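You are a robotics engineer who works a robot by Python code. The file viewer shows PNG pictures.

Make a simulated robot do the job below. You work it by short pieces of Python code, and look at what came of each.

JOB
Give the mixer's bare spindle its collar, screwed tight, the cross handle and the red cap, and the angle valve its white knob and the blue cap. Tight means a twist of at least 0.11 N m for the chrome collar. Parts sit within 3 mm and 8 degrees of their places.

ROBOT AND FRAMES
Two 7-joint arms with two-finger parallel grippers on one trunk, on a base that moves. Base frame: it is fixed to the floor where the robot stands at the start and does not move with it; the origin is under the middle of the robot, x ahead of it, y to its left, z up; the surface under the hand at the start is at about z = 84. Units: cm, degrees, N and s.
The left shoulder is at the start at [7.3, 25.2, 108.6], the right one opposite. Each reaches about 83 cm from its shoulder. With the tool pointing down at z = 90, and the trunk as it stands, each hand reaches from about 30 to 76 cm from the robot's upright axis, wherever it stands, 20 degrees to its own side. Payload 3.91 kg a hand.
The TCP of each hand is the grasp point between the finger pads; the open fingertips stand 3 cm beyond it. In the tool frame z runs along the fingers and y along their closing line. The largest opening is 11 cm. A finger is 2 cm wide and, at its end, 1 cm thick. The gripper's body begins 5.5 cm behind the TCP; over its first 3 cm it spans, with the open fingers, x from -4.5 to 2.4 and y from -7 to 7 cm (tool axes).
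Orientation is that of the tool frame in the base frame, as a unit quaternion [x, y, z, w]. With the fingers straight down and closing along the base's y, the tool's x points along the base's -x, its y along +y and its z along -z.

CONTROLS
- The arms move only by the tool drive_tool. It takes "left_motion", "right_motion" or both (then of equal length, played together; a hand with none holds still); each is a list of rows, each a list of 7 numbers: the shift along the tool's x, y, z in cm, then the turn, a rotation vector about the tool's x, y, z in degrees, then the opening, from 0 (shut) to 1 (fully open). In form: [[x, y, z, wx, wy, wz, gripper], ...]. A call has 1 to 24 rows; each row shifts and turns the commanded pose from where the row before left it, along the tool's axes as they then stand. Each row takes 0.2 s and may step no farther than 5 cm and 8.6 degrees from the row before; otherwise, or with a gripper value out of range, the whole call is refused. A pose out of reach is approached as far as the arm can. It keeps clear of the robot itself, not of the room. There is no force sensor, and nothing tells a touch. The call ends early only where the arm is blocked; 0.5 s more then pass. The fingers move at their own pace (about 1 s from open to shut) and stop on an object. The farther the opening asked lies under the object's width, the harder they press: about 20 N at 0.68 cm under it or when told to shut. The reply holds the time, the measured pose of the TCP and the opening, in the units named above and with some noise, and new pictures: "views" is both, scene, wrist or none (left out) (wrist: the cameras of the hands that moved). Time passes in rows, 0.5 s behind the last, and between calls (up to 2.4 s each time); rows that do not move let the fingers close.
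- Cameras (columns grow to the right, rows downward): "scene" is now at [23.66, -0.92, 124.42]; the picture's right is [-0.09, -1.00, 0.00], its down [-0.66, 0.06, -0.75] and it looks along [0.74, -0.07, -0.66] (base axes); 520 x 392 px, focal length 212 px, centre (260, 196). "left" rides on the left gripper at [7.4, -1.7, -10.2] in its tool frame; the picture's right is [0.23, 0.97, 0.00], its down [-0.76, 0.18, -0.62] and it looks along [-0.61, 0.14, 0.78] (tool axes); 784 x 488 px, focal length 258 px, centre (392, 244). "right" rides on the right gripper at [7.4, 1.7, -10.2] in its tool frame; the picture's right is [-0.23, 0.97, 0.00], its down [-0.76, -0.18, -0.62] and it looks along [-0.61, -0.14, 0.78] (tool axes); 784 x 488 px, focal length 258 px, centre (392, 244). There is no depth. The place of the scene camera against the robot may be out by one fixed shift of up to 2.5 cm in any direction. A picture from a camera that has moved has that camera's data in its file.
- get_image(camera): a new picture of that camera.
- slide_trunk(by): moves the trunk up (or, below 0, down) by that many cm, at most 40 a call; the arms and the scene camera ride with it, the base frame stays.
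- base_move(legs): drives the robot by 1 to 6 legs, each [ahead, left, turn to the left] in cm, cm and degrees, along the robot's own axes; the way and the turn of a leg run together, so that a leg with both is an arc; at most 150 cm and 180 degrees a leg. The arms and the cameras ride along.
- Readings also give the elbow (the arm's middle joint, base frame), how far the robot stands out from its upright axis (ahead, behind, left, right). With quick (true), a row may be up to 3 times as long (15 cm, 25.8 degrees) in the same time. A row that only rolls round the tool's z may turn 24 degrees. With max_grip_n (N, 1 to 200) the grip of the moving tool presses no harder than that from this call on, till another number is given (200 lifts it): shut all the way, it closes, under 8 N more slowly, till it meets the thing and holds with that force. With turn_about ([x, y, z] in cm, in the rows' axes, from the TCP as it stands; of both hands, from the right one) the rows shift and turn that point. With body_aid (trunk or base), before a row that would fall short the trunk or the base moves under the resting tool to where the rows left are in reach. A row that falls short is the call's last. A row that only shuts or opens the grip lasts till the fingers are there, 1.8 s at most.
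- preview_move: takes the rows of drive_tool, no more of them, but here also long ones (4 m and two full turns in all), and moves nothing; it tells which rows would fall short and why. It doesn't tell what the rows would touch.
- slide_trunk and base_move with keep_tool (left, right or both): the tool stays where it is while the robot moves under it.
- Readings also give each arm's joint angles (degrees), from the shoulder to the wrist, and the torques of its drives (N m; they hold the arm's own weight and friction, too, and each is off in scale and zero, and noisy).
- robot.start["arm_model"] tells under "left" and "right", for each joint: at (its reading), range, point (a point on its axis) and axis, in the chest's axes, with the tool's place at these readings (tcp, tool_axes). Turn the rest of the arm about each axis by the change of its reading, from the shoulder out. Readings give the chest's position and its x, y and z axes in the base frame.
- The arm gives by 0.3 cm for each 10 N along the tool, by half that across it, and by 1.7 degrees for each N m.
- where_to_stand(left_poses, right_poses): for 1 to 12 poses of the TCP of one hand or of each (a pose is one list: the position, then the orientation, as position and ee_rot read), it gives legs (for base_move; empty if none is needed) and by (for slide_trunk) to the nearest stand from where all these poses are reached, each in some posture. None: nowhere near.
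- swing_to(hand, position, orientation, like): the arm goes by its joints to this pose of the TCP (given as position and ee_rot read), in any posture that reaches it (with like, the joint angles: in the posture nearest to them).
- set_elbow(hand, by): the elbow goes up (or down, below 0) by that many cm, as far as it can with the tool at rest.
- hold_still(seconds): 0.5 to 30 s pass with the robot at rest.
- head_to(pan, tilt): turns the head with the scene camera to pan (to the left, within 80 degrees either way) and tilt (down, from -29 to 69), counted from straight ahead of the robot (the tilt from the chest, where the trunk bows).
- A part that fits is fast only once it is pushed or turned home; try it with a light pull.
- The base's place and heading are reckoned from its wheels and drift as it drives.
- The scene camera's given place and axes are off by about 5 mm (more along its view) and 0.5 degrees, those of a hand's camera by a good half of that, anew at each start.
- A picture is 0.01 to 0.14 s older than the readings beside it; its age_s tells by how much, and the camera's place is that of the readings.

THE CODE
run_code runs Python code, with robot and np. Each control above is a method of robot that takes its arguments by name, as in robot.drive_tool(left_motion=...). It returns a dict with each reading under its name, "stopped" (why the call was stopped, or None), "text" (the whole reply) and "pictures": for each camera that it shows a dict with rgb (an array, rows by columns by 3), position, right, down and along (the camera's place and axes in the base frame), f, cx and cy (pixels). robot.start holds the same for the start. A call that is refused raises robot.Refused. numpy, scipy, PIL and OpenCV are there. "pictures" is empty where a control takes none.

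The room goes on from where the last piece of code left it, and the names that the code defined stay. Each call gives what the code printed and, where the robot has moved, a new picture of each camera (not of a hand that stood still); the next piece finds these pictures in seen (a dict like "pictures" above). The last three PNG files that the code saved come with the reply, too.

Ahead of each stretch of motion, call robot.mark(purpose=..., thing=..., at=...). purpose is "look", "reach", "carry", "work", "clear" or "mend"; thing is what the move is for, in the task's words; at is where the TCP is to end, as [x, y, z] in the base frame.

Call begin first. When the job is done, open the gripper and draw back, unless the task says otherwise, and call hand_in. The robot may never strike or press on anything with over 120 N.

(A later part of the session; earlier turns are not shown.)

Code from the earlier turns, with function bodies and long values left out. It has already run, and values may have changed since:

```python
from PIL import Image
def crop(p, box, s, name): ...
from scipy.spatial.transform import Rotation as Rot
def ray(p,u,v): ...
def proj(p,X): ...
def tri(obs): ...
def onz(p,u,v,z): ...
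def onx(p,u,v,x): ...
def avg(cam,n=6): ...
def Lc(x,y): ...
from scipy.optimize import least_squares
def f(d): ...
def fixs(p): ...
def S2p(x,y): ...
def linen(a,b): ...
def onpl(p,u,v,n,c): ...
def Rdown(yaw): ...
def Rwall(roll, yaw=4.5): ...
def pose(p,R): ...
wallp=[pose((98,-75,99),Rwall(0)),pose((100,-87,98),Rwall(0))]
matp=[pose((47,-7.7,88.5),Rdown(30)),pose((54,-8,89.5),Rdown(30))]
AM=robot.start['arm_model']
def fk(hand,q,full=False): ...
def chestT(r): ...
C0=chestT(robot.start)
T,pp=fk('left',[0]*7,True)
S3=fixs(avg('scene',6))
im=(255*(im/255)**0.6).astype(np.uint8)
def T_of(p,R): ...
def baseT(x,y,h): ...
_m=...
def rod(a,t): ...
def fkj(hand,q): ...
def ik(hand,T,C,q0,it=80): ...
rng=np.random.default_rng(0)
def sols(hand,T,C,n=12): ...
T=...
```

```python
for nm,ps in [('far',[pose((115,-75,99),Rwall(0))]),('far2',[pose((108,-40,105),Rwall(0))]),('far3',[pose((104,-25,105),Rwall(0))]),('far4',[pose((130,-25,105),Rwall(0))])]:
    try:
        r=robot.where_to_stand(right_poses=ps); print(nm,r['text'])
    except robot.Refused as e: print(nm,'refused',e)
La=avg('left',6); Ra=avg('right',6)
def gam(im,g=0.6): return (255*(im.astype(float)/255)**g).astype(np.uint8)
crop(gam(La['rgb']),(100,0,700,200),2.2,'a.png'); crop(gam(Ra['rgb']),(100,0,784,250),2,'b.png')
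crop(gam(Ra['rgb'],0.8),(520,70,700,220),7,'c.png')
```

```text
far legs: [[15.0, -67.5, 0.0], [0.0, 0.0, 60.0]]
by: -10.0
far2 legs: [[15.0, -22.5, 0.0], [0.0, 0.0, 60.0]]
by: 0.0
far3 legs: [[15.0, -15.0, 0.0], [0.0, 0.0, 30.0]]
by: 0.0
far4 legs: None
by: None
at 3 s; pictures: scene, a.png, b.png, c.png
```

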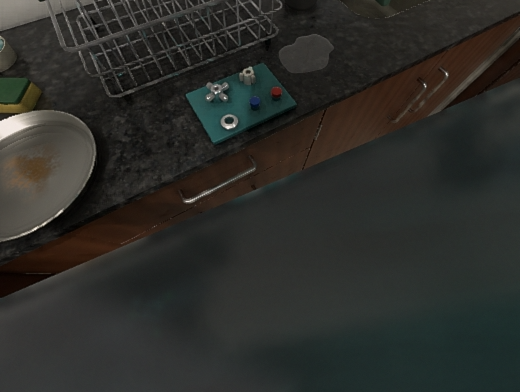

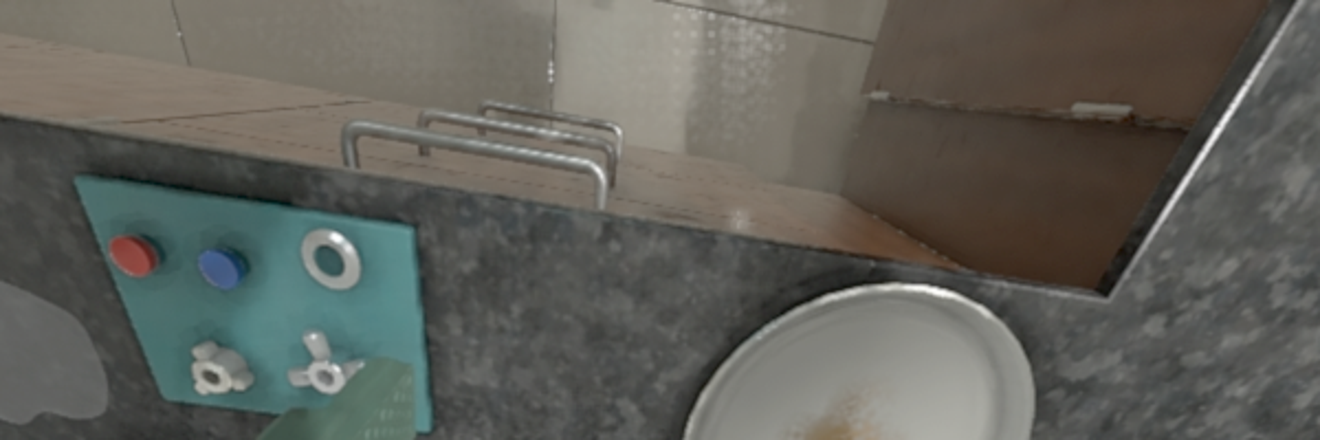

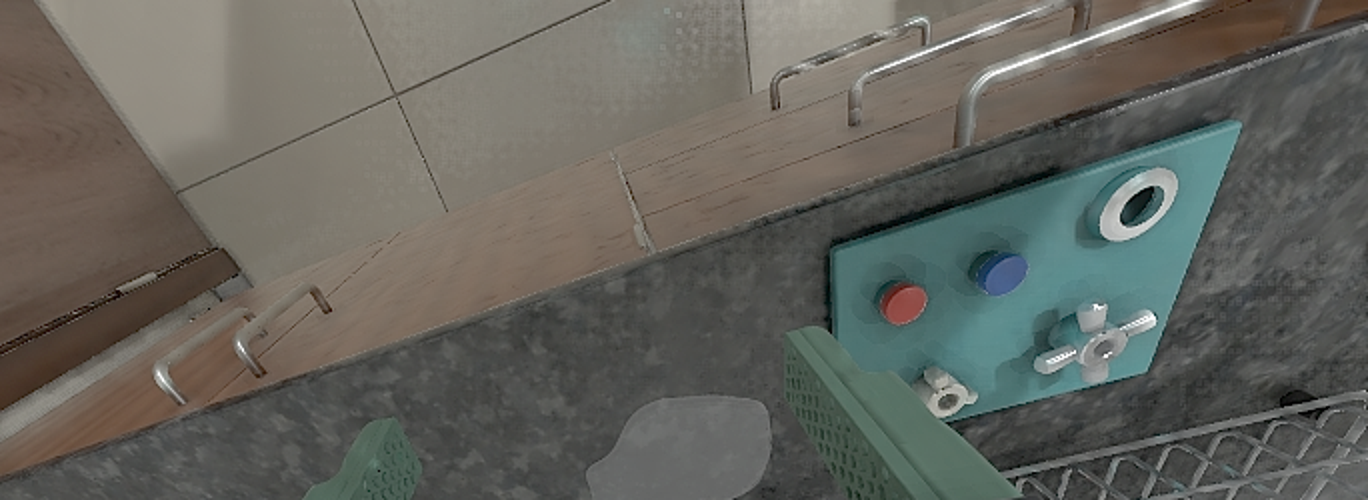

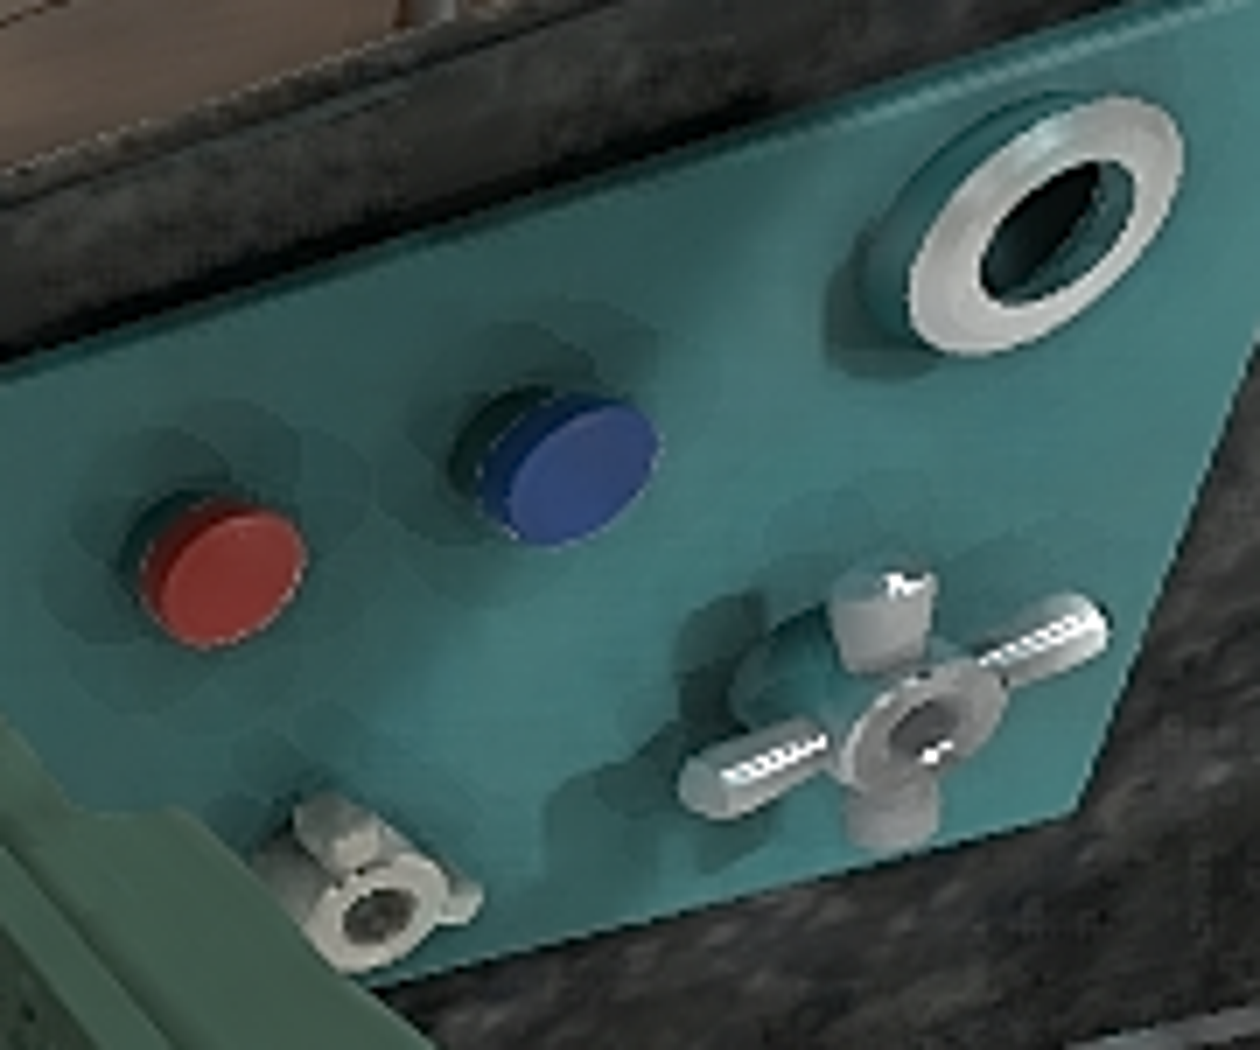

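```python
from scipy.spatial.transform import Slerp
def meas(r,h='right'): return np.array(r[h+'_position'],float), Rot.from_quat(r[h+'_ee_rot'])
CMD={h:list(meas(robot.start,h))+[1.0] for h in ('left','right')}
def ease(n,e=0.25):
    # trapezoid progress, n steps
    t=(np.arange(n)+0.5)/n; v=np.minimum(1,np.minimum(t,1-t)/e+0.15) if e>0 else np.ones(n)
    s=np.cumsum(v); return s/s[-1]
def path(h,wps,vmax=4.5,wmax=8.0,n=None,e=0.25,smooth=0):
    """wps: list of (p,R,grip); returns poses along a flowing path"""
    p0,R0,g0=CMD[h]; W=[(p0,R0,g0)]+[(np.array(p,float),R,g) for p,R,g in wps]
    c=[max(np.linalg.norm(b[0]-a[0])/vmax,np.degrees((a[1].inv()*b[1]).magnitude())/wmax,1e-3) for a,b in zip(W,W[1:])]
    cum=np.r_[0,np.cumsum(c)]; tot=cum[-1]
    if n is None:
        n=max(1,int(np.ceil(tot)))
        while np.diff(np.r_[0,ease(n,e)]).max()*tot>1.0: n+=1
    s=np.clip(ease(n,e)*tot,0,tot)
    Pn=np.array([w[0] for w in W]); sl=Slerp(cum,Rot.concatenate([w[1] for w in W])); G=[w[2] for w in W]
    pos=np.array([np.interp(s,cum,Pn[:,i]) for i in range(3)]).T
    for k in range(smooth):
        q=np.r_[[p0],pos]; pos[:-1]=0.25*q[:-2]+0.5*q[1:-1]+0.25*q[2:]
    return [(pos[i],sl(s[i]),float(np.interp(s[i],cum,G))) for i in range(n)]
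def rows_of(h,poses,start=None):
    p,R,_=start or CMD[h]; rows=[]
    for q,Q,g in poses:
        rows.append([float(x) for x in np.r_[R.inv().apply(q-p),(R.inv()*Q).as_rotvec(degrees=True),np.clip(g,0,1)]]); p,R=q,Q
    return rows
LOG=[]
def show(r,h='right'):
    p,R=meas(r,h); print('t',r['clock'],'stop',r['stopped'],h,p,'err',p-CMD[h][0],'rot err',(CMD[h][1].inv()*R).as_rotvec(degrees=True),'open',r[h+'_opening'])
    print('  q',r[h+'_joint angles'],'tau',r[h+'_joint torques'],'elbow',r[h+'_elbow'],'chest',r['chest position'])
def go(right=None,left=None,quiet=False,**kw):
    global last
    N=len(right or left)
    for i in range(0,N,24):
        a={}
        if right: a['right_motion']=rows_of('right',right[i:i+24])
        if left: a['left_motion']=rows_of('left',left[i:i+24])
        r=robot.drive_tool(**a,**kw); last=r; LOG.append({k:v for k,v in r.items() if k!='pictures'})
        if right: CMD['right']=list(right[i:i+24][-1])
        if left: CMD['left']=list(left[i:i+24][-1])
        if r['stopped']: print('STOPPED',r['text']); break
    if not quiet:
        if right: show(r,'right')
        if left: show(r,'left')
    return r
def prev(right=None,left=None):
    a={}
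    if right: a['right_motion']=rows_of('right',right)
    if left: a['left_motion']=rows_of('left',left)
    print(robot.preview_move(**a)['text'])
pr=path('right',[((46.9,-7.7,96.0),Rdown(10),0.6)])
pl=path('left',[((37,35,110),Rdown(0),1.0)],n=len(pr))
print(len(pr)); prev(pr,pl)
robot.mark(purpose='reach',thing='chrome collar',at=[46.9,-7.7,88.6])
r=go(pr,pl)
print(r['text'])
Rb=avg('right',6); crop(gam(Rb['rgb'],0.8),(200,60,560,300),4,'a.png')
```

```text
8
right hand would fall short: row 7, 8 (row 7: joint 2 at its end (1 is at the shoulder); short by 2.6 cm and 1.0 degrees; another posture of the arm reaches the last pose; with body_aid the robot looks for a place from which the rows are in reach)
t 5.2 stop None right [ 46.2  -11.84  97.55] err [-0.7  -4.14  1.55] rot err [0.33 0.14 1.62] open 6.86
  q [-47.6, 146.9, 90.7, 109.3, 101.4, -93.6, 68.2] tau [15.74, 0.43, 7.88, -0.88, 0.14, -0.02, -0.03] elbow [36.13, -41.07, 113.97] chest [5.56, -0.01, 109.35]
t 5.2 stop None left [ 37.05  33.47 110.4 ] err [ 0.05 -1.53  0.4 ] rot err [ 0.11  0.   -0.11] open 11.03
  q [147.4, 69.0, -79.4, 119.7, 117.8, -114.7, 57.9] tau [11.23, -6.04, 5.56, -2.7, -0.06, 0.04, -0.03] elbow [20.26, 55.11, 115.24] chest [5.56, -0.01, 109.35]
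clock: 5.2
left_position: [37.05, 33.47, 110.4]
left_ee_rot: [-0.001, 1.0, -0.001, 0.0]
left_opening: 11.03
left_joint angles: [147.4, 69.0, -79.4, 119.7, 117.8, -114.7, 57.9]
left_joint torques: [11.23, -6.04, 5.56, -2.7, -0.06, 0.04, -0.03]
left_elbow: [20.26, 55.11, 115.24]
right_position: [46.2, -11.84, 97.55]
right_ee_rot: [-0.073, 0.997, -0.003, -0.001]
right_opening: 6.86
right_joint angles: [-47.6, 146.9, 90.7, 109.3, 101.4, -93.6, 68.2]
right_joint torques: [15.74, 0.43, 7.88, -0.88, 0.14, -0.02, -0.03]
right_elbow: [36.13, -41.07, 113.97]
right hand out of reach, approached as far as the arm can: row 7 (row 7: joint 2 at its end (1 is at the shoulder); short by 2.8 cm and 1.0 degrees)
left joints allow a turn about the tool's z of: [230.0, -110.0]
right joints allow a turn about the tool's z of: [100.0, -240.0]
trunk travel left (down, up): [-35.0, 16.4]
robot x, y, heading: [0.14, 0.01, -0.2]
stands out: [50.9, 30.7, 62.3, 46.9]
chest position: [5.56, -0.01, 109.35]
chest axes: [[0.8573, 0.0, -0.5148], [0.0, 1.0, 0.0], [0.5148, 0.0, 0.8573]]
head pan, tilt: [-25.0, 68.8]
at 5 s; pictures: scene, right, left, a.png
```

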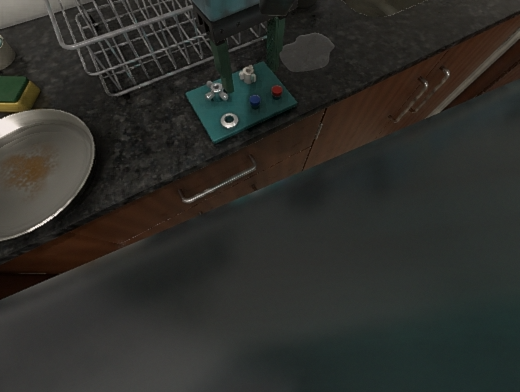

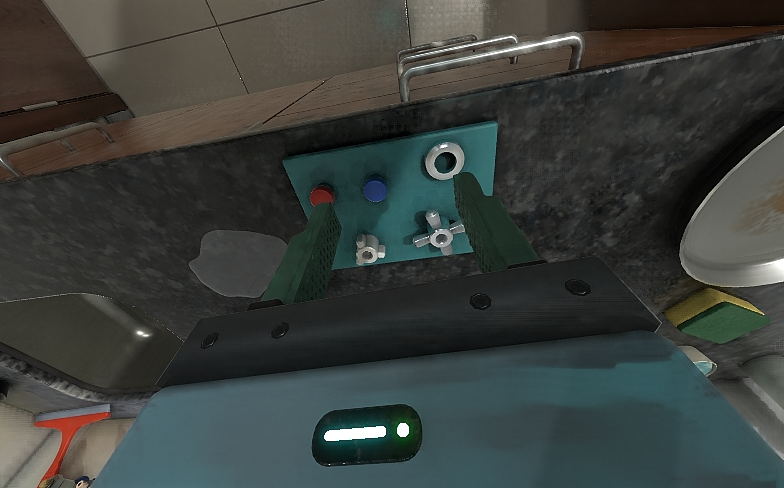

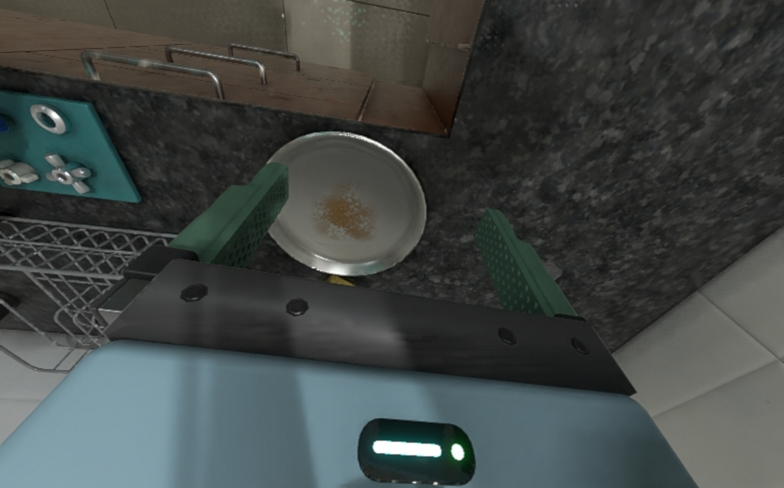

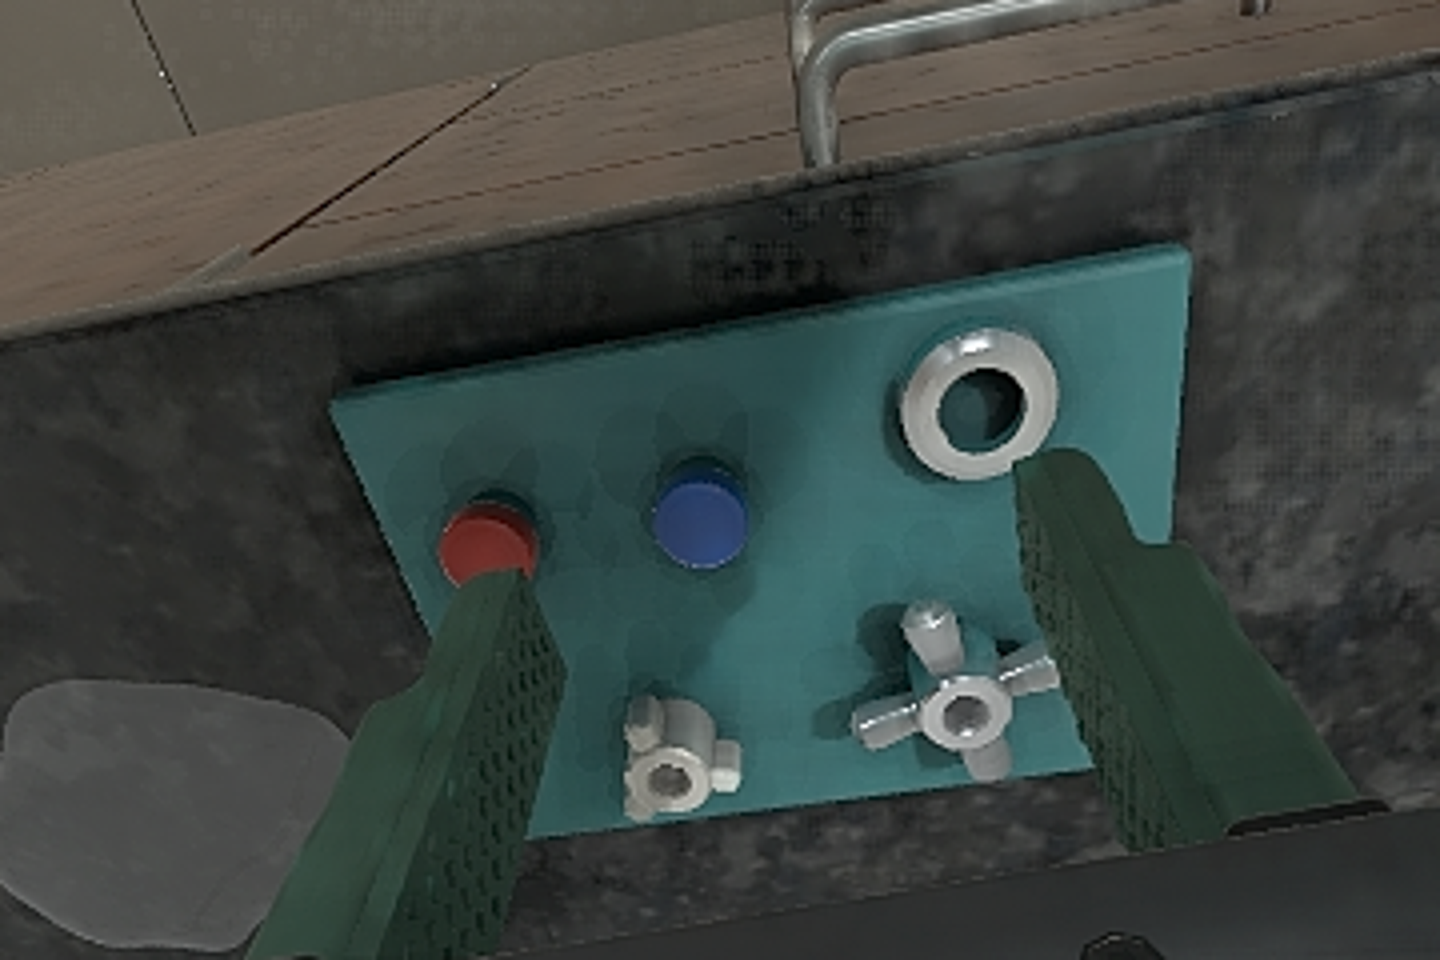

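```python
print(LOG[-1]['text'][:0])
Lb=avg('left',6)
Cn=chestT(last)
qn=np.array(last['right_joint angles'])
for h in (0,6,8,10,12,15):
    C=baseT(0,0,h)@Cn
    out=[]
    for z in (97,92,88.5):
        T=T_of((46.9,-7.7,z),Rdown(8+h)); Tl=np.linalg.inv(C)@T
        q,e,el=ik('right',T,C,qn); out.append((q.round(),round(e,2)))
    print(h,out)
crop(gam(Rb['rgb'],0.8),(410,130,480,190),16,'a.png')
crop(gam(Rb['rgb'],0.8),(345,200,475,275),11,'b.png')
crop(gam(Ra['rgb'],0.8),(635,75,700,130),16,'c.png')
print({k:v for k,v in Rb.items() if k!='rgb'})
```

```text
0 [(array([-48., 146.,  90., 105., 101., -92.,  71.]), np.float64(5.87)), (array([-55., 146.,  90., 107.,  94., -90.,  72.]), np.float64(5.81)), (array([-60., 146.,  90., 107.,  89., -89.,  72.]), np.float64(5.94))]
6 [(array([-48., 145.,  90., 111., 101., -93.,  69.]), np.float64(0.02)), (array([-53., 145.,  87., 112.,  95., -89.,  69.]), np.float64(0.0)), (array([-56., 145.,  85., 113.,  91., -86.,  69.]), np.float64(0.0))]
8 [(array([-48., 142.,  90., 113., 101., -93.,  68.]), np.float64(0.0)), (array([-53., 142.,  87., 114.,  95., -89.,  68.]), np.float64(0.01)), (array([-56., 142.,  85., 115.,  91., -86.,  69.]), np.float64(0.0))]
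10 [(array([-48., 140.,  91., 115., 101., -93.,  67.]), np.float64(0.0)), (array([-53., 139.,  87., 117.,  95., -89.,  67.]), np.float64(0.01)), (array([-56., 139.,  85., 117.,  91., -86.,  68.]), np.float64(0.0))]
12 [(array([-48., 137.,  91., 117., 101., -94.,  66.]), np.float64(0.01)), (array([-52., 136.,  87., 119.,  95., -89.,  67.]), np.float64(0.0)), (array([-56., 136.,  85., 119.,  91., -86.,  67.]), np.float64(0.0))]
15 [(array([-48., 132.,  91., 120., 101., -94.,  65.]), np.float64(0.0)), (array([-52., 132.,  87., 122.,  95., -90.,  65.]), np.float64(0.0)), (array([-56., 132.,  85., 122.,  90., -86.,  65.]), np.float64(0.0))]
{'position': array([ 38.74, -11.05, 107.83]), 'right': array([ 0.08,  1.  , -0.01]), 'down': array([ 0.78, -0.06,  0.62]), 'along': array([ 0.62, -0.06, -0.78]), 'f': 258.2, 'cx': 392.0, 'cy': 244.0, 'age_s': 0.11}
at 5 s; pictures: a.png, b.png, c.png
```

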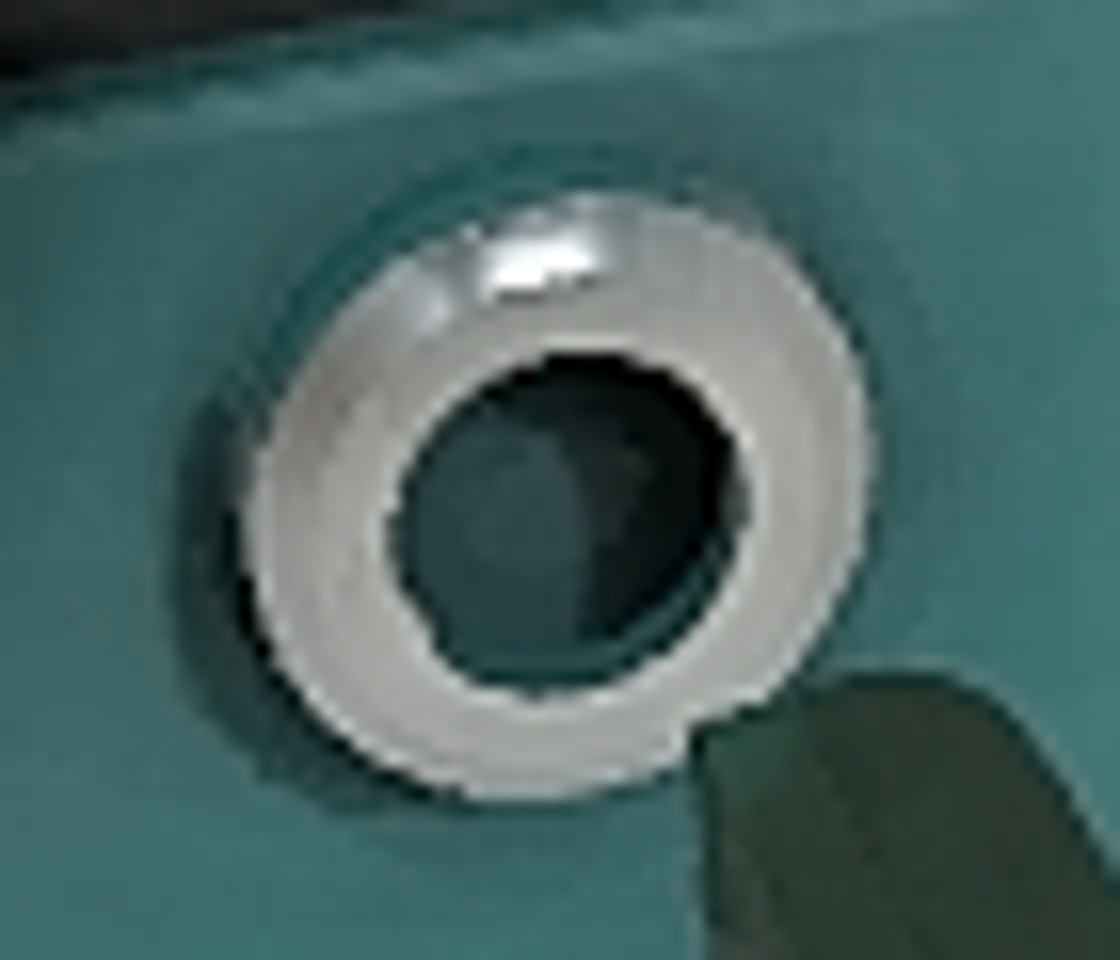

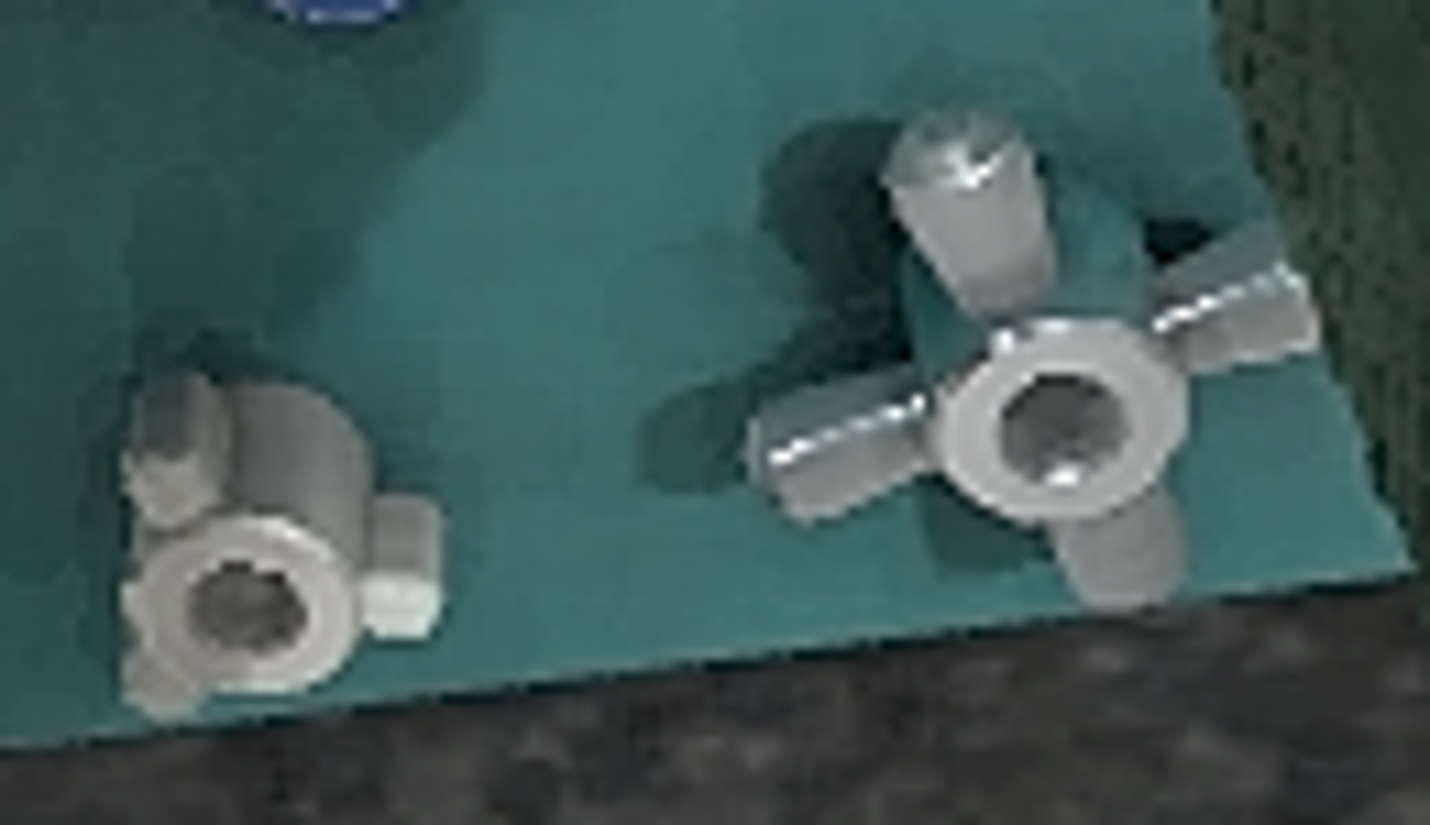

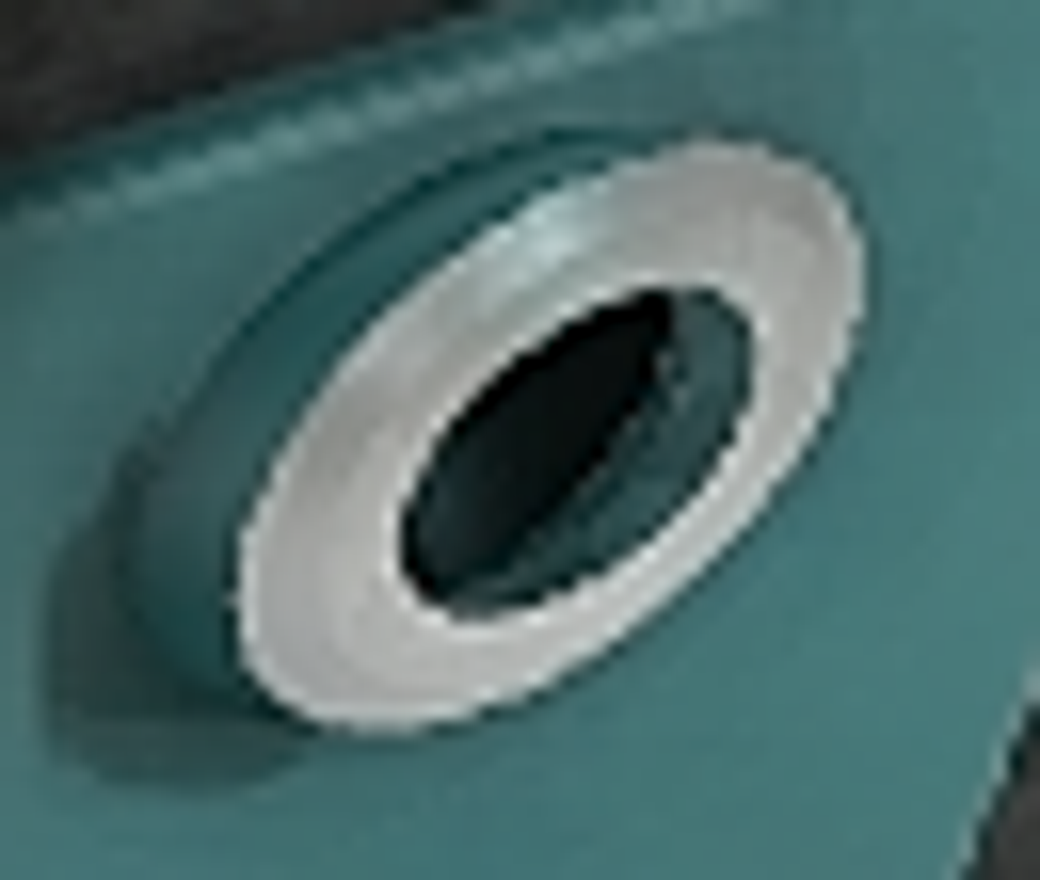

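```python
from scipy.ndimage import map_coordinates, gaussian_filter
from PIL import ImageDraw
def basis(n):
    n=np.array(n,float); n/=np.linalg.norm(n); a=np.cross(n,[0,0,1]) if abs(n[2])<0.9 else np.cross(n,[0,1,0]); a/=np.linalg.norm(a); return a,np.cross(n,a),n
def circ(c,n,r,th=None):
    a,b,n=basis(n); th=np.linspace(0,2*np.pi,73) if th is None else th
    return np.array(c)+r*(np.cos(th)[:,None]*a+np.sin(th)[:,None]*b)
def samp(img,uv): return map_coordinates(img,[uv[...,1]-0.5,uv[...,0]-0.5],order=1,mode='nearest')
def chan(p,w=(1,1,1)): return p['rgb'].astype(float)@np.array(w,float)/np.abs(w).sum()
def edges(p,c,n,r,sign,w=(1,1,1),rng_=2.5,thr=8,N=72,mask=None):
    img=gaussian_filter(chan(p,w),0.5); th=np.linspace(0,2*np.pi,N,endpoint=False)
    uv=proj(p,circ(c,n,r,th)); t=np.roll(uv,-1,0)-np.roll(uv,1,0); nr=np.c_[t[:,1],-t[:,0]]; nr/=np.linalg.norm(nr,axis=1)[:,None]
    nr*=np.sign(((uv-uv.mean(0))*nr).sum(1))[:,None]
    s=np.arange(-rng_,rng_+.01,0.1); G=(samp(img,uv[:,None]+nr[:,None]*(s+.6)[None,:,None])-samp(img,uv[:,None]+nr[:,None]*(s-.6)[None,:,None]))
    G=G*sign if sign else np.abs(G)
    k=G.argmax(1); ok=(G.max(1)>thr)&(k>0)&(k<len(s)-1)
    E=uv+nr*s[k][:,None]
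    if mask is not None: ok&=mask(E,th)
    return E[ok]
def cres(p,E,c,n,r):
    o=np.array(p['position']); d=np.array(p['along'])+((E[:,0]-p['cx'])/p['f'])[:,None]*p['right']+((E[:,1]-p['cy'])/p['f'])[:,None]*p['down']
    n=np.array(n,float)/np.linalg.norm(n); t=((c-o)@n)/(d@n); X=o+d*t[:,None]; v=X-c; rad=np.linalg.norm(v,axis=1)
    Y=c+v/rad[:,None]*r; tg=np.cross(n,v/rad[:,None]); a=proj(p,Y); b=proj(p,Y+0.01*tg); tt=(b-a); tt/=np.linalg.norm(tt,axis=1)[:,None]
    return (E-a)[:,0]*tt[:,1]-(E-a)[:,1]*tt[:,0]
def fitc(ps,c,n,r,sign,fixr=False,fixn=False,**kw):
    c=np.array(c,float); n=np.array(n,float); c0=c.copy(); r0=r
    for it in range(3):
        Es=[edges(p,c,n,r,sign,**kw) for p in ps]
        def f(x): return np.concatenate([cres(p,E,x[:3],n,x[3]) for p,E in zip(ps,Es)]+[[1000*(x[3]-r0)*fixr,1000*((x[:3]-c0)@n)*fixn]])
        s=least_squares(f,np.r_[c,r],loss='soft_l1',f_scale=0.3); c,r=s.x[:3],s.x[3]
    return c,r,np.round(np.median(np.abs(s.fun)),2),Es
def draw(p,box,s,name,curves=(),pts=(),g=0.8):
    im=Image.fromarray(gam(p['rgb'],g)).crop(box); im=im.resize((int(im.width*s),int(im.height*s)),Image.BICUBIC); d=ImageDraw.Draw(im)
    cols=['red','yellow','lime','cyan','magenta','orange']
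    for i,X in enumerate(curves):
        uv=(proj(p,X)-box[:2])*s; d.line([tuple(a) for a in uv],fill=cols[i%6],width=1)
    for E in pts:
        for a in (np.array(E).reshape(-1,2)-box[:2])*s: d.ellipse([a[0]-2,a[1]-2,a[0]+2,a[1]+2],fill='blue')
    if name: im.save(name)
    return im
c0,e=tri([(Ra,635+577/16,75+452/16),(Rb,410+570/16,130+523/16)]); print(c0,e)
ci,ri,m,Es=fitc([Ra,Rb],c0,[0,0,1],1.0,+1,w=(1,0,0)); print('inner',ci,ri,m)
co,ro,m,Es=fitc([Ra,Rb],ci-[0,0,.3],[0,0,1],1.8,-1,w=(1,0,0)); print('outer',co,ro,m)
for nm,p in [('La',La),('Lb',Lb)]: print(nm,fitc([p],ci,[0,0,1],ri,+1,fixn=True,w=(1,0,0),rng_=3.5)[:3])
draw(Ra,(635,75,700,130),16,'a.png',[circ(ci,[0,0,1],ri),circ(co,[0,0,1],ro),circ(co-[0,0,.9],[0,0,1],ro)])
for k,(ua,ub) in {'c1':((500+1104/5,50+62/5),(200+1190/4,60+256/4)),'c2':((500+84/5,50+378/5),(200+332/4,60+406/4)),'cross':((520+925/7,70+730/7),(345+1062/11,200+428/11)),'knob':((520+379/7,70+914/7),(345+247/11,200+607/11)),'blue':((520+584/7,70+474/7),(200+701/4,60+524/4)),'red':((520+236/7,70+578/7),(200+486/4,60+554/4))}.items():
    print(k,*tri([(Ra,*ua),(Rb,*ub)]))
```

```text
[47.23 -7.36 86.41] [array([-0. ,  0.6]), array([-0. , -0.8])]
inner [47.26 -7.37 86.43] 0.9215753639408059 0.49
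outer [47.24 -7.39 86.2 ] 1.6381440803900396 0.45
La (array([47.01, -7.83, 86.43]), np.float64(0.9147565333946656), np.float64(0.19))
Lb (array([47.1 , -8.02, 86.43]), np.float64(0.9106905013831318), np.float64(0.13))
c1 [44.84 -3.06 85.13] [array([-0.2,  0.5]), array([ 0.1, -0.6])]
c2 [ 46.47 -21.75  84.94] [array([0.1, 1.1]), array([-0.3, -1.3])]
cross [54.21 -7.67 87.89] [array([0.2, 0.5]), array([-0.1, -0.6])]
knob [ 56.16 -15.23  87.38] [array([0.2, 0.4]), array([-0.1, -0.5])]
blue [ 49.02 -13.54  87.08] [array([0.1, 0.7]), array([-0.1, -0.8])]
red [ 49.43 -18.46  87.1 ] [array([0. , 0.1]), array([-0. , -0.2])]
at 5 s; pictures: a.png
```

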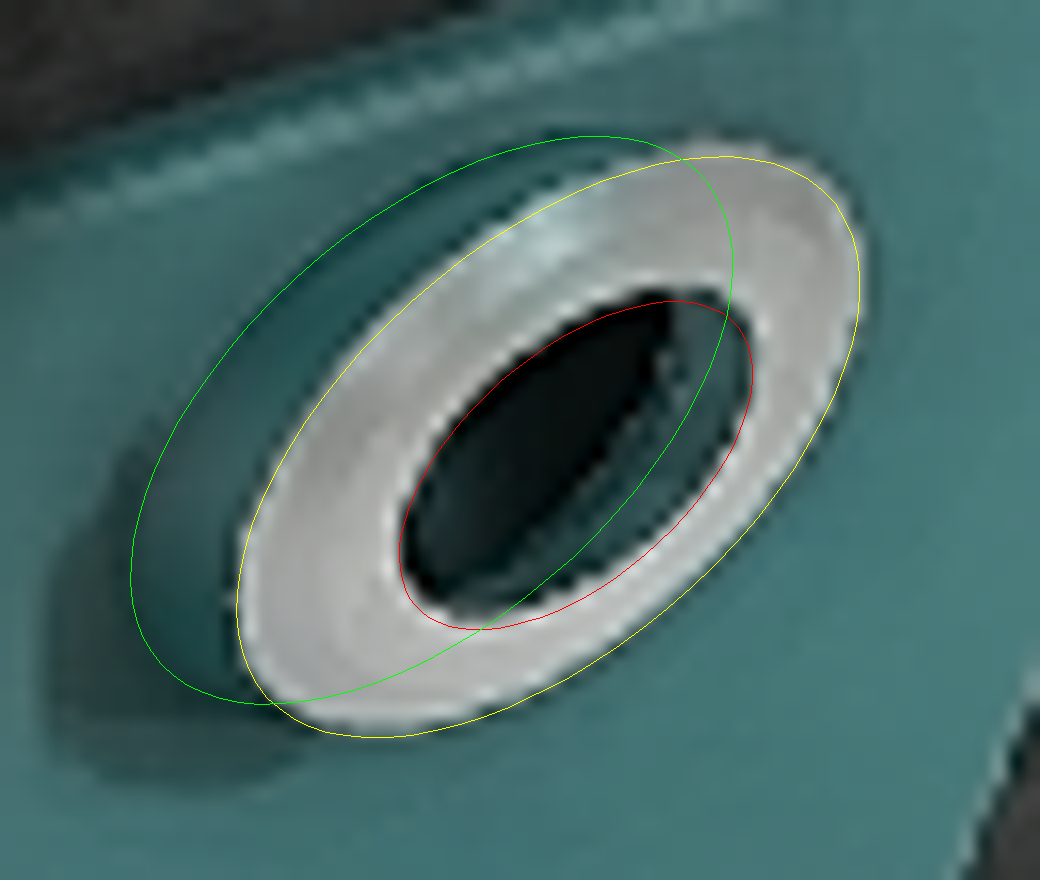

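```python
def camintool(p,pos,R):
    return dict(p,position=R.inv().apply(np.array(p['position'])-pos),right=R.inv().apply(p['right']),down=R.inv().apply(p['down']),along=R.inv().apply(p['along']))
ta=camintool(Ra,*meas(robot.start)); tb=camintool(Rb,*meas(last))
np.set_printoptions(precision=4)
for t in (ta,tb): print(t['position'],t['right'],t['down'],t['along'])
ps=[robot.get_image(camera='right')['pictures']['right'] for i in range(3)]
for p in ps: print(p['position'],p['along'])
np.set_printoptions(precision=2)
def finger(o,s,z0=3,z1=-2):
    y=s*o/2
    return [np.array([[1,y,z1],[1,y,z0],[-1,y,z0],[-1,y,z1]]),np.array([[1,y,z0],[1,y+s,z0],[1,y+s,z1]])]
ims=[]
for t,o,b1,b2 in [(ta,11.01,(245,195,325,285),(475,150,555,240)),(tb,6.86,(275,185,355,275),(435,160,515,250))]:
    ims.append([draw(t,b,8,None,finger(o,1)+finger(o,-1),g=0.6) for b in (b1,b2)])
def hcat(l,name=None):
    W=sum(i.width for i in l); H=max(i.height for i in l); o=Image.new('RGB',(W,H)); x=0
    for i in l: o.paste(i,(x,0)); x+=i.width
    if name: o.save(name)
    return o
hcat(ims[0],'a.png'); hcat(ims[1],'b.png')
```

```text
[  7.3995   1.81   -10.2448] [-0.2266  0.974  -0.0005] [-0.762  -0.1777 -0.6227] [-0.6065 -0.1406  0.7825]
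[  7.2904   1.8082 -10.273 ] [-0.2274  0.9738  0.0006] [-0.7615 -0.1775 -0.6233] [-0.6069 -0.1422  0.782 ]
[ 38.74 -11.05 107.83] [ 0.6199 -0.0571 -0.7826]
[ 38.74 -11.05 107.83] [ 0.6199 -0.0571 -0.7826]
[ 38.74 -11.05 107.83] [ 0.6199 -0.0571 -0.7826]
at 5 s; pictures: a.png, b.png
```

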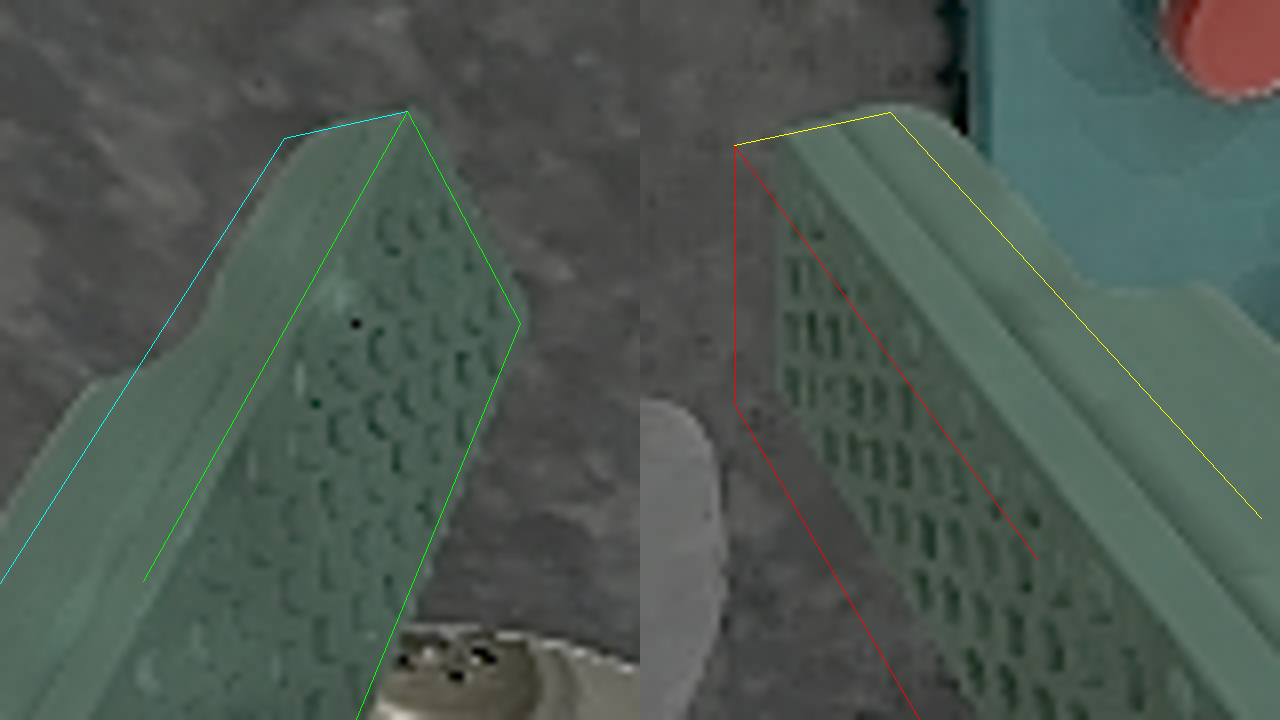

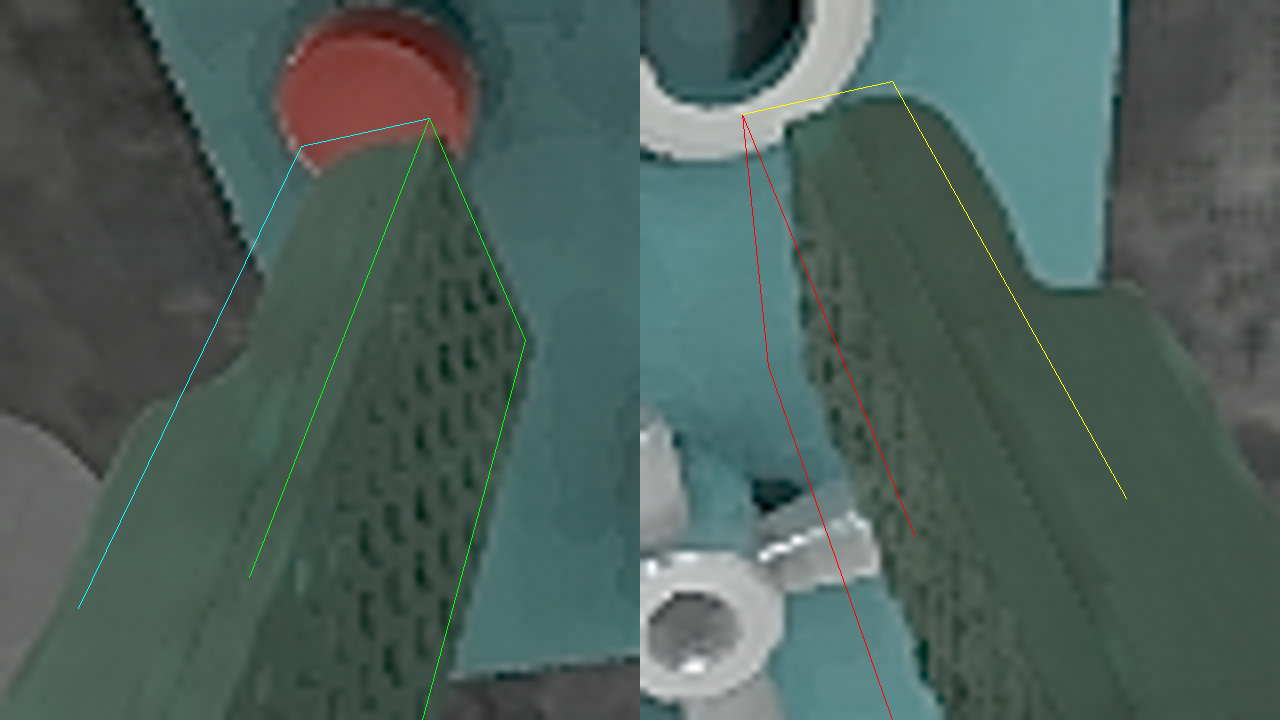

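```python
Rc_nom=Rot.from_matrix(np.array([ta['right']+tb['right'],ta['down']+tb['down'],ta['along']+tb['along']]).T/2)
pc_nom=np.array([7.37,1.78,-10.24])
def toolcam(x,rgb=None):
    M=(Rc_nom*Rot.from_rotvec(x[3:6],degrees=True)).as_matrix()
    return dict(position=pc_nom+x[:3],right=M[:,0],down=M[:,1],along=M[:,2],f=258.2,cx=392.,cy=244.,rgb=rgb)
FO=[(11.01,1,-1,296.25,208.5),(11.01,-1,-1,311.25,233.75),(11.01,1,1,492.25,167.1),(11.01,-1,1,492.1,199.75),(6.86,1,-1,329.6,201.6),(6.86,-1,-1,341.6,228.1),(6.86,1,1,453.5,175.75),(6.86,-1,1,456,206.9)]
def fres(x):
    c=toolcam(x); return np.concatenate([(proj(c,[sx*1.0,sy*(o/2+x[6]),3])-[u,v])/0.6 for o,sx,sy,u,v in FO])
s=least_squares(lambda x:np.r_[fres(x),x[:3]/0.2,x[3:6]/0.25,x[6]/0.2],np.zeros(7)); print(s.x,fres(s.x)*0.6)
XC=s.x.copy()
def fixr(p,x=None):
    x=XC if x is None else x
    Rc=Rot.from_matrix(np.array([p['right'],p['down'],p['along']]).T); Rt=Rc*Rc_nom.inv()
    M=(Rc*Rot.from_rotvec(x[3:6],degrees=True)).as_matrix()
    return dict(p,position=np.array(p['position'])+Rt.apply(x[:3]),right=M[:,0],down=M[:,1],along=M[:,2])
def tcp_from_cam(p):
    Rc=Rot.from_matrix(np.array([p['right'],p['down'],p['along']]).T); Rt=Rc*Rc_nom.inv(); return np.array(p['position'])-Rt.apply(pc_nom),Rt
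A_,B_=fixr(Ra),fixr(Rb)
ci,ri,m,Es=fitc([A_,B_],c0,[0,0,1],0.92,+1,w=(1,0,0),rng_=3.5); print('inner',ci,ri,m)
for k,(ua,ub) in {'c1':((500+1104/5,50+62/5),(200+1190/4,60+256/4)),'c2':((500+84/5,50+378/5),(200+332/4,60+406/4)),'cross':((520+925/7,70+730/7),(345+1062/11,200+428/11))}.items():
    print(k,*tri([(A_,*ua),(B_,*ub)]))
robot.mark(purpose='reach',thing='chrome collar',at=[47.2,-7.5,88.5])
r=robot.base_move(legs=[[0,0,8]]); last=r; print(r['text'])
Rc1=avg('right',6)
```

```text
[ 0.08 -0.1  -0.08 -0.09 -0.03 -0.22  0.15] [ 0.63 -0.31 -0.41  0.78  0.22  0.07 -0.05 -0.07  0.06 -0.28 -0.18  0.55 -0.29 -0.34 -0.07 -0.27]
inner [47.23 -7.51 86.42] 0.9188350362554801 0.75
c1 [44.77 -3.18 85.09] [array([-0.3,  1.1]), array([ 0.1, -1.2])]
c2 [ 46.43 -21.92  85.02] [array([0.1, 1.6]), array([-0.4, -1.9])]
cross [54.13 -7.8  87.94] [array([0.3, 0.9]), array([-0.2, -1.1])]
clock: 6.5
left_position: [32.01, 38.3, 110.41]
left_ee_rot: [-0.071, 0.997, -0.001, 0.0]
left_opening: 11.03
left_joint angles: [147.4, 68.9, -79.4, 119.7, 117.8, -114.7, 57.9]
left_joint torques: [11.47, -5.6, 5.48, -3.22, -0.07, -0.01, 0.0]
left_elbow: [12.31, 57.51, 115.27]
right_position: [47.41, -5.21, 97.7]
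right_ee_rot: [-0.143, 0.99, -0.003, 0.0]
right_opening: 6.86
right_joint angles: [-47.5, 146.9, 90.6, 109.3, 101.4, -93.6, 68.2]
right_joint torques: [14.58, -0.16, 8.18, -0.6, -0.05, -0.07, -0.05]
right_elbow: [41.62, -35.63, 114.01]
trunk travel left (down, up): [-34.6, 16.8]
robot x, y, heading: [-0.11, 0.14, 7.9]
stands out: [50.9, 30.7, 62.3, 46.9]
chest position: [5.5, 0.79, 109.32]
chest axes: [[0.8489, 0.1208, -0.5146], [-0.1409, 0.99, -0.0001], [0.5094, 0.0726, 0.8574]]
head pan, tilt: [-25.0, 68.8]
at 6 s; pictures: scene, right, left
```

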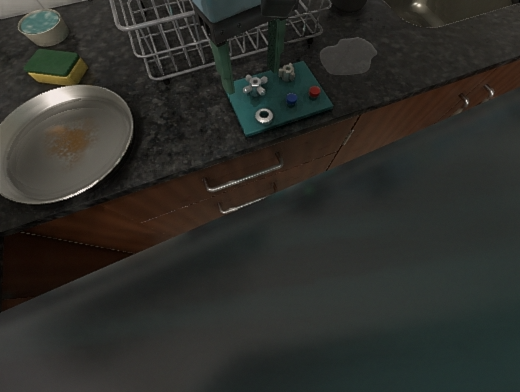

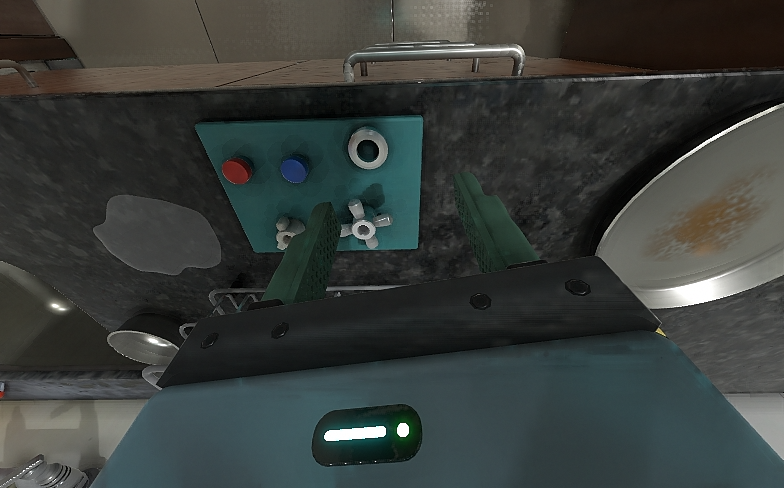

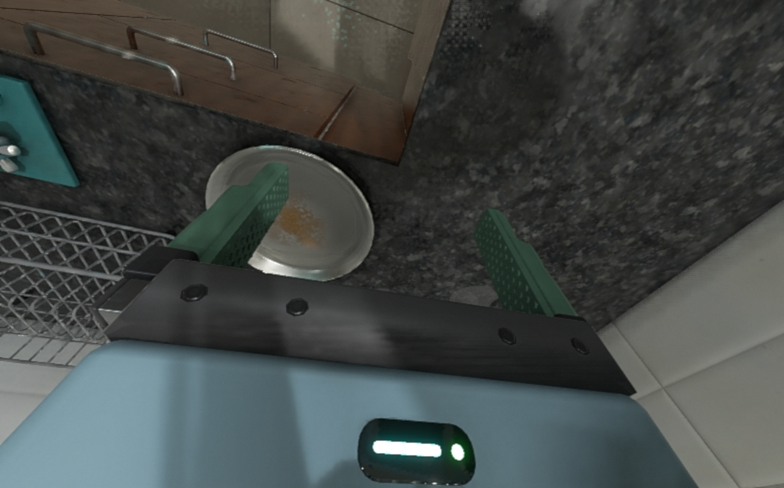

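```python
def best(r,p):
    a,A=meas(r); b,B=tcp_from_cam(p); return (a+b)/2,Rot.concatenate([A,B]).mean()
C1=fixr(Rc1)
c=onz(C1,368,150.5,86.42); ci,ri,m,Es=fitc([C1],c,[0,0,1],0.92,+1,fixn=True,w=(1,0,0),rng_=3.5); print(ci,ri,m)
print(meas(last)[0],tcp_from_cam(Rc1)[0])
p,R=best(last,Rc1); CMD['right']=[p,R,6.86/11]; CMD['left']=list(meas(last,'left'))+[1.0]
pr=path('right',[((ci[0],ci[1],91.0),Rdown(16),0.5)],vmax=2.5)
txt=robot.preview_move(right_motion=rows_of('right',pr+[((ci[0],ci[1],88.4),Rdown(16),0.5)]))['text']; print(len(pr),txt)
if 'short' not in txt:
    r=go(pr); Rd=avg('right',6); D1=fixr(Rd); print(tcp_from_cam(Rd)[0])
    c2,r2,m,Es=fitc([D1],ci,[0,0,1],0.92,+1,fixn=True,w=(1,0,0),rng_=4); print(c2,r2,m)
    print(fitc([C1,D1],ci,[0,0,1],0.92,+1,w=(1,0,0),rng_=4)[:3])
    draw(D1,(290,130,490,260),7,'a.png',[circ(c2,[0,0,1],r2)])
```

```text
[47.3  -7.42 86.42] 0.9297568618295065 0.11
[47.41 -5.21 97.7 ] [47.43 -5.27 97.59]
4 every row is in reach
t 7.6 stop None right [47.23 -7.53 90.88] err [-0.07 -0.11 -0.12] rot err [ 0.36 -0.07 -0.1 ] open 5.49
  q [-49.7, 142.8, 81.7, 113.9, 95.7, -84.9, 68.0] tau [14.66, 0.16, 8.05, 0.07, 0.04, -0.06, -0.06] elbow [40.93, -37.68, 112.37] chest [5.5, 0.78, 109.37]
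[47.36 -7.52 90.91]
[47.36 -7.44 86.42] 0.9296393423782123 0.15
(array([47.25, -7.43, 86.61]), np.float64(0.9191702370589667), np.float64(0.2))
at 8 s; pictures: scene, right, a.png
```

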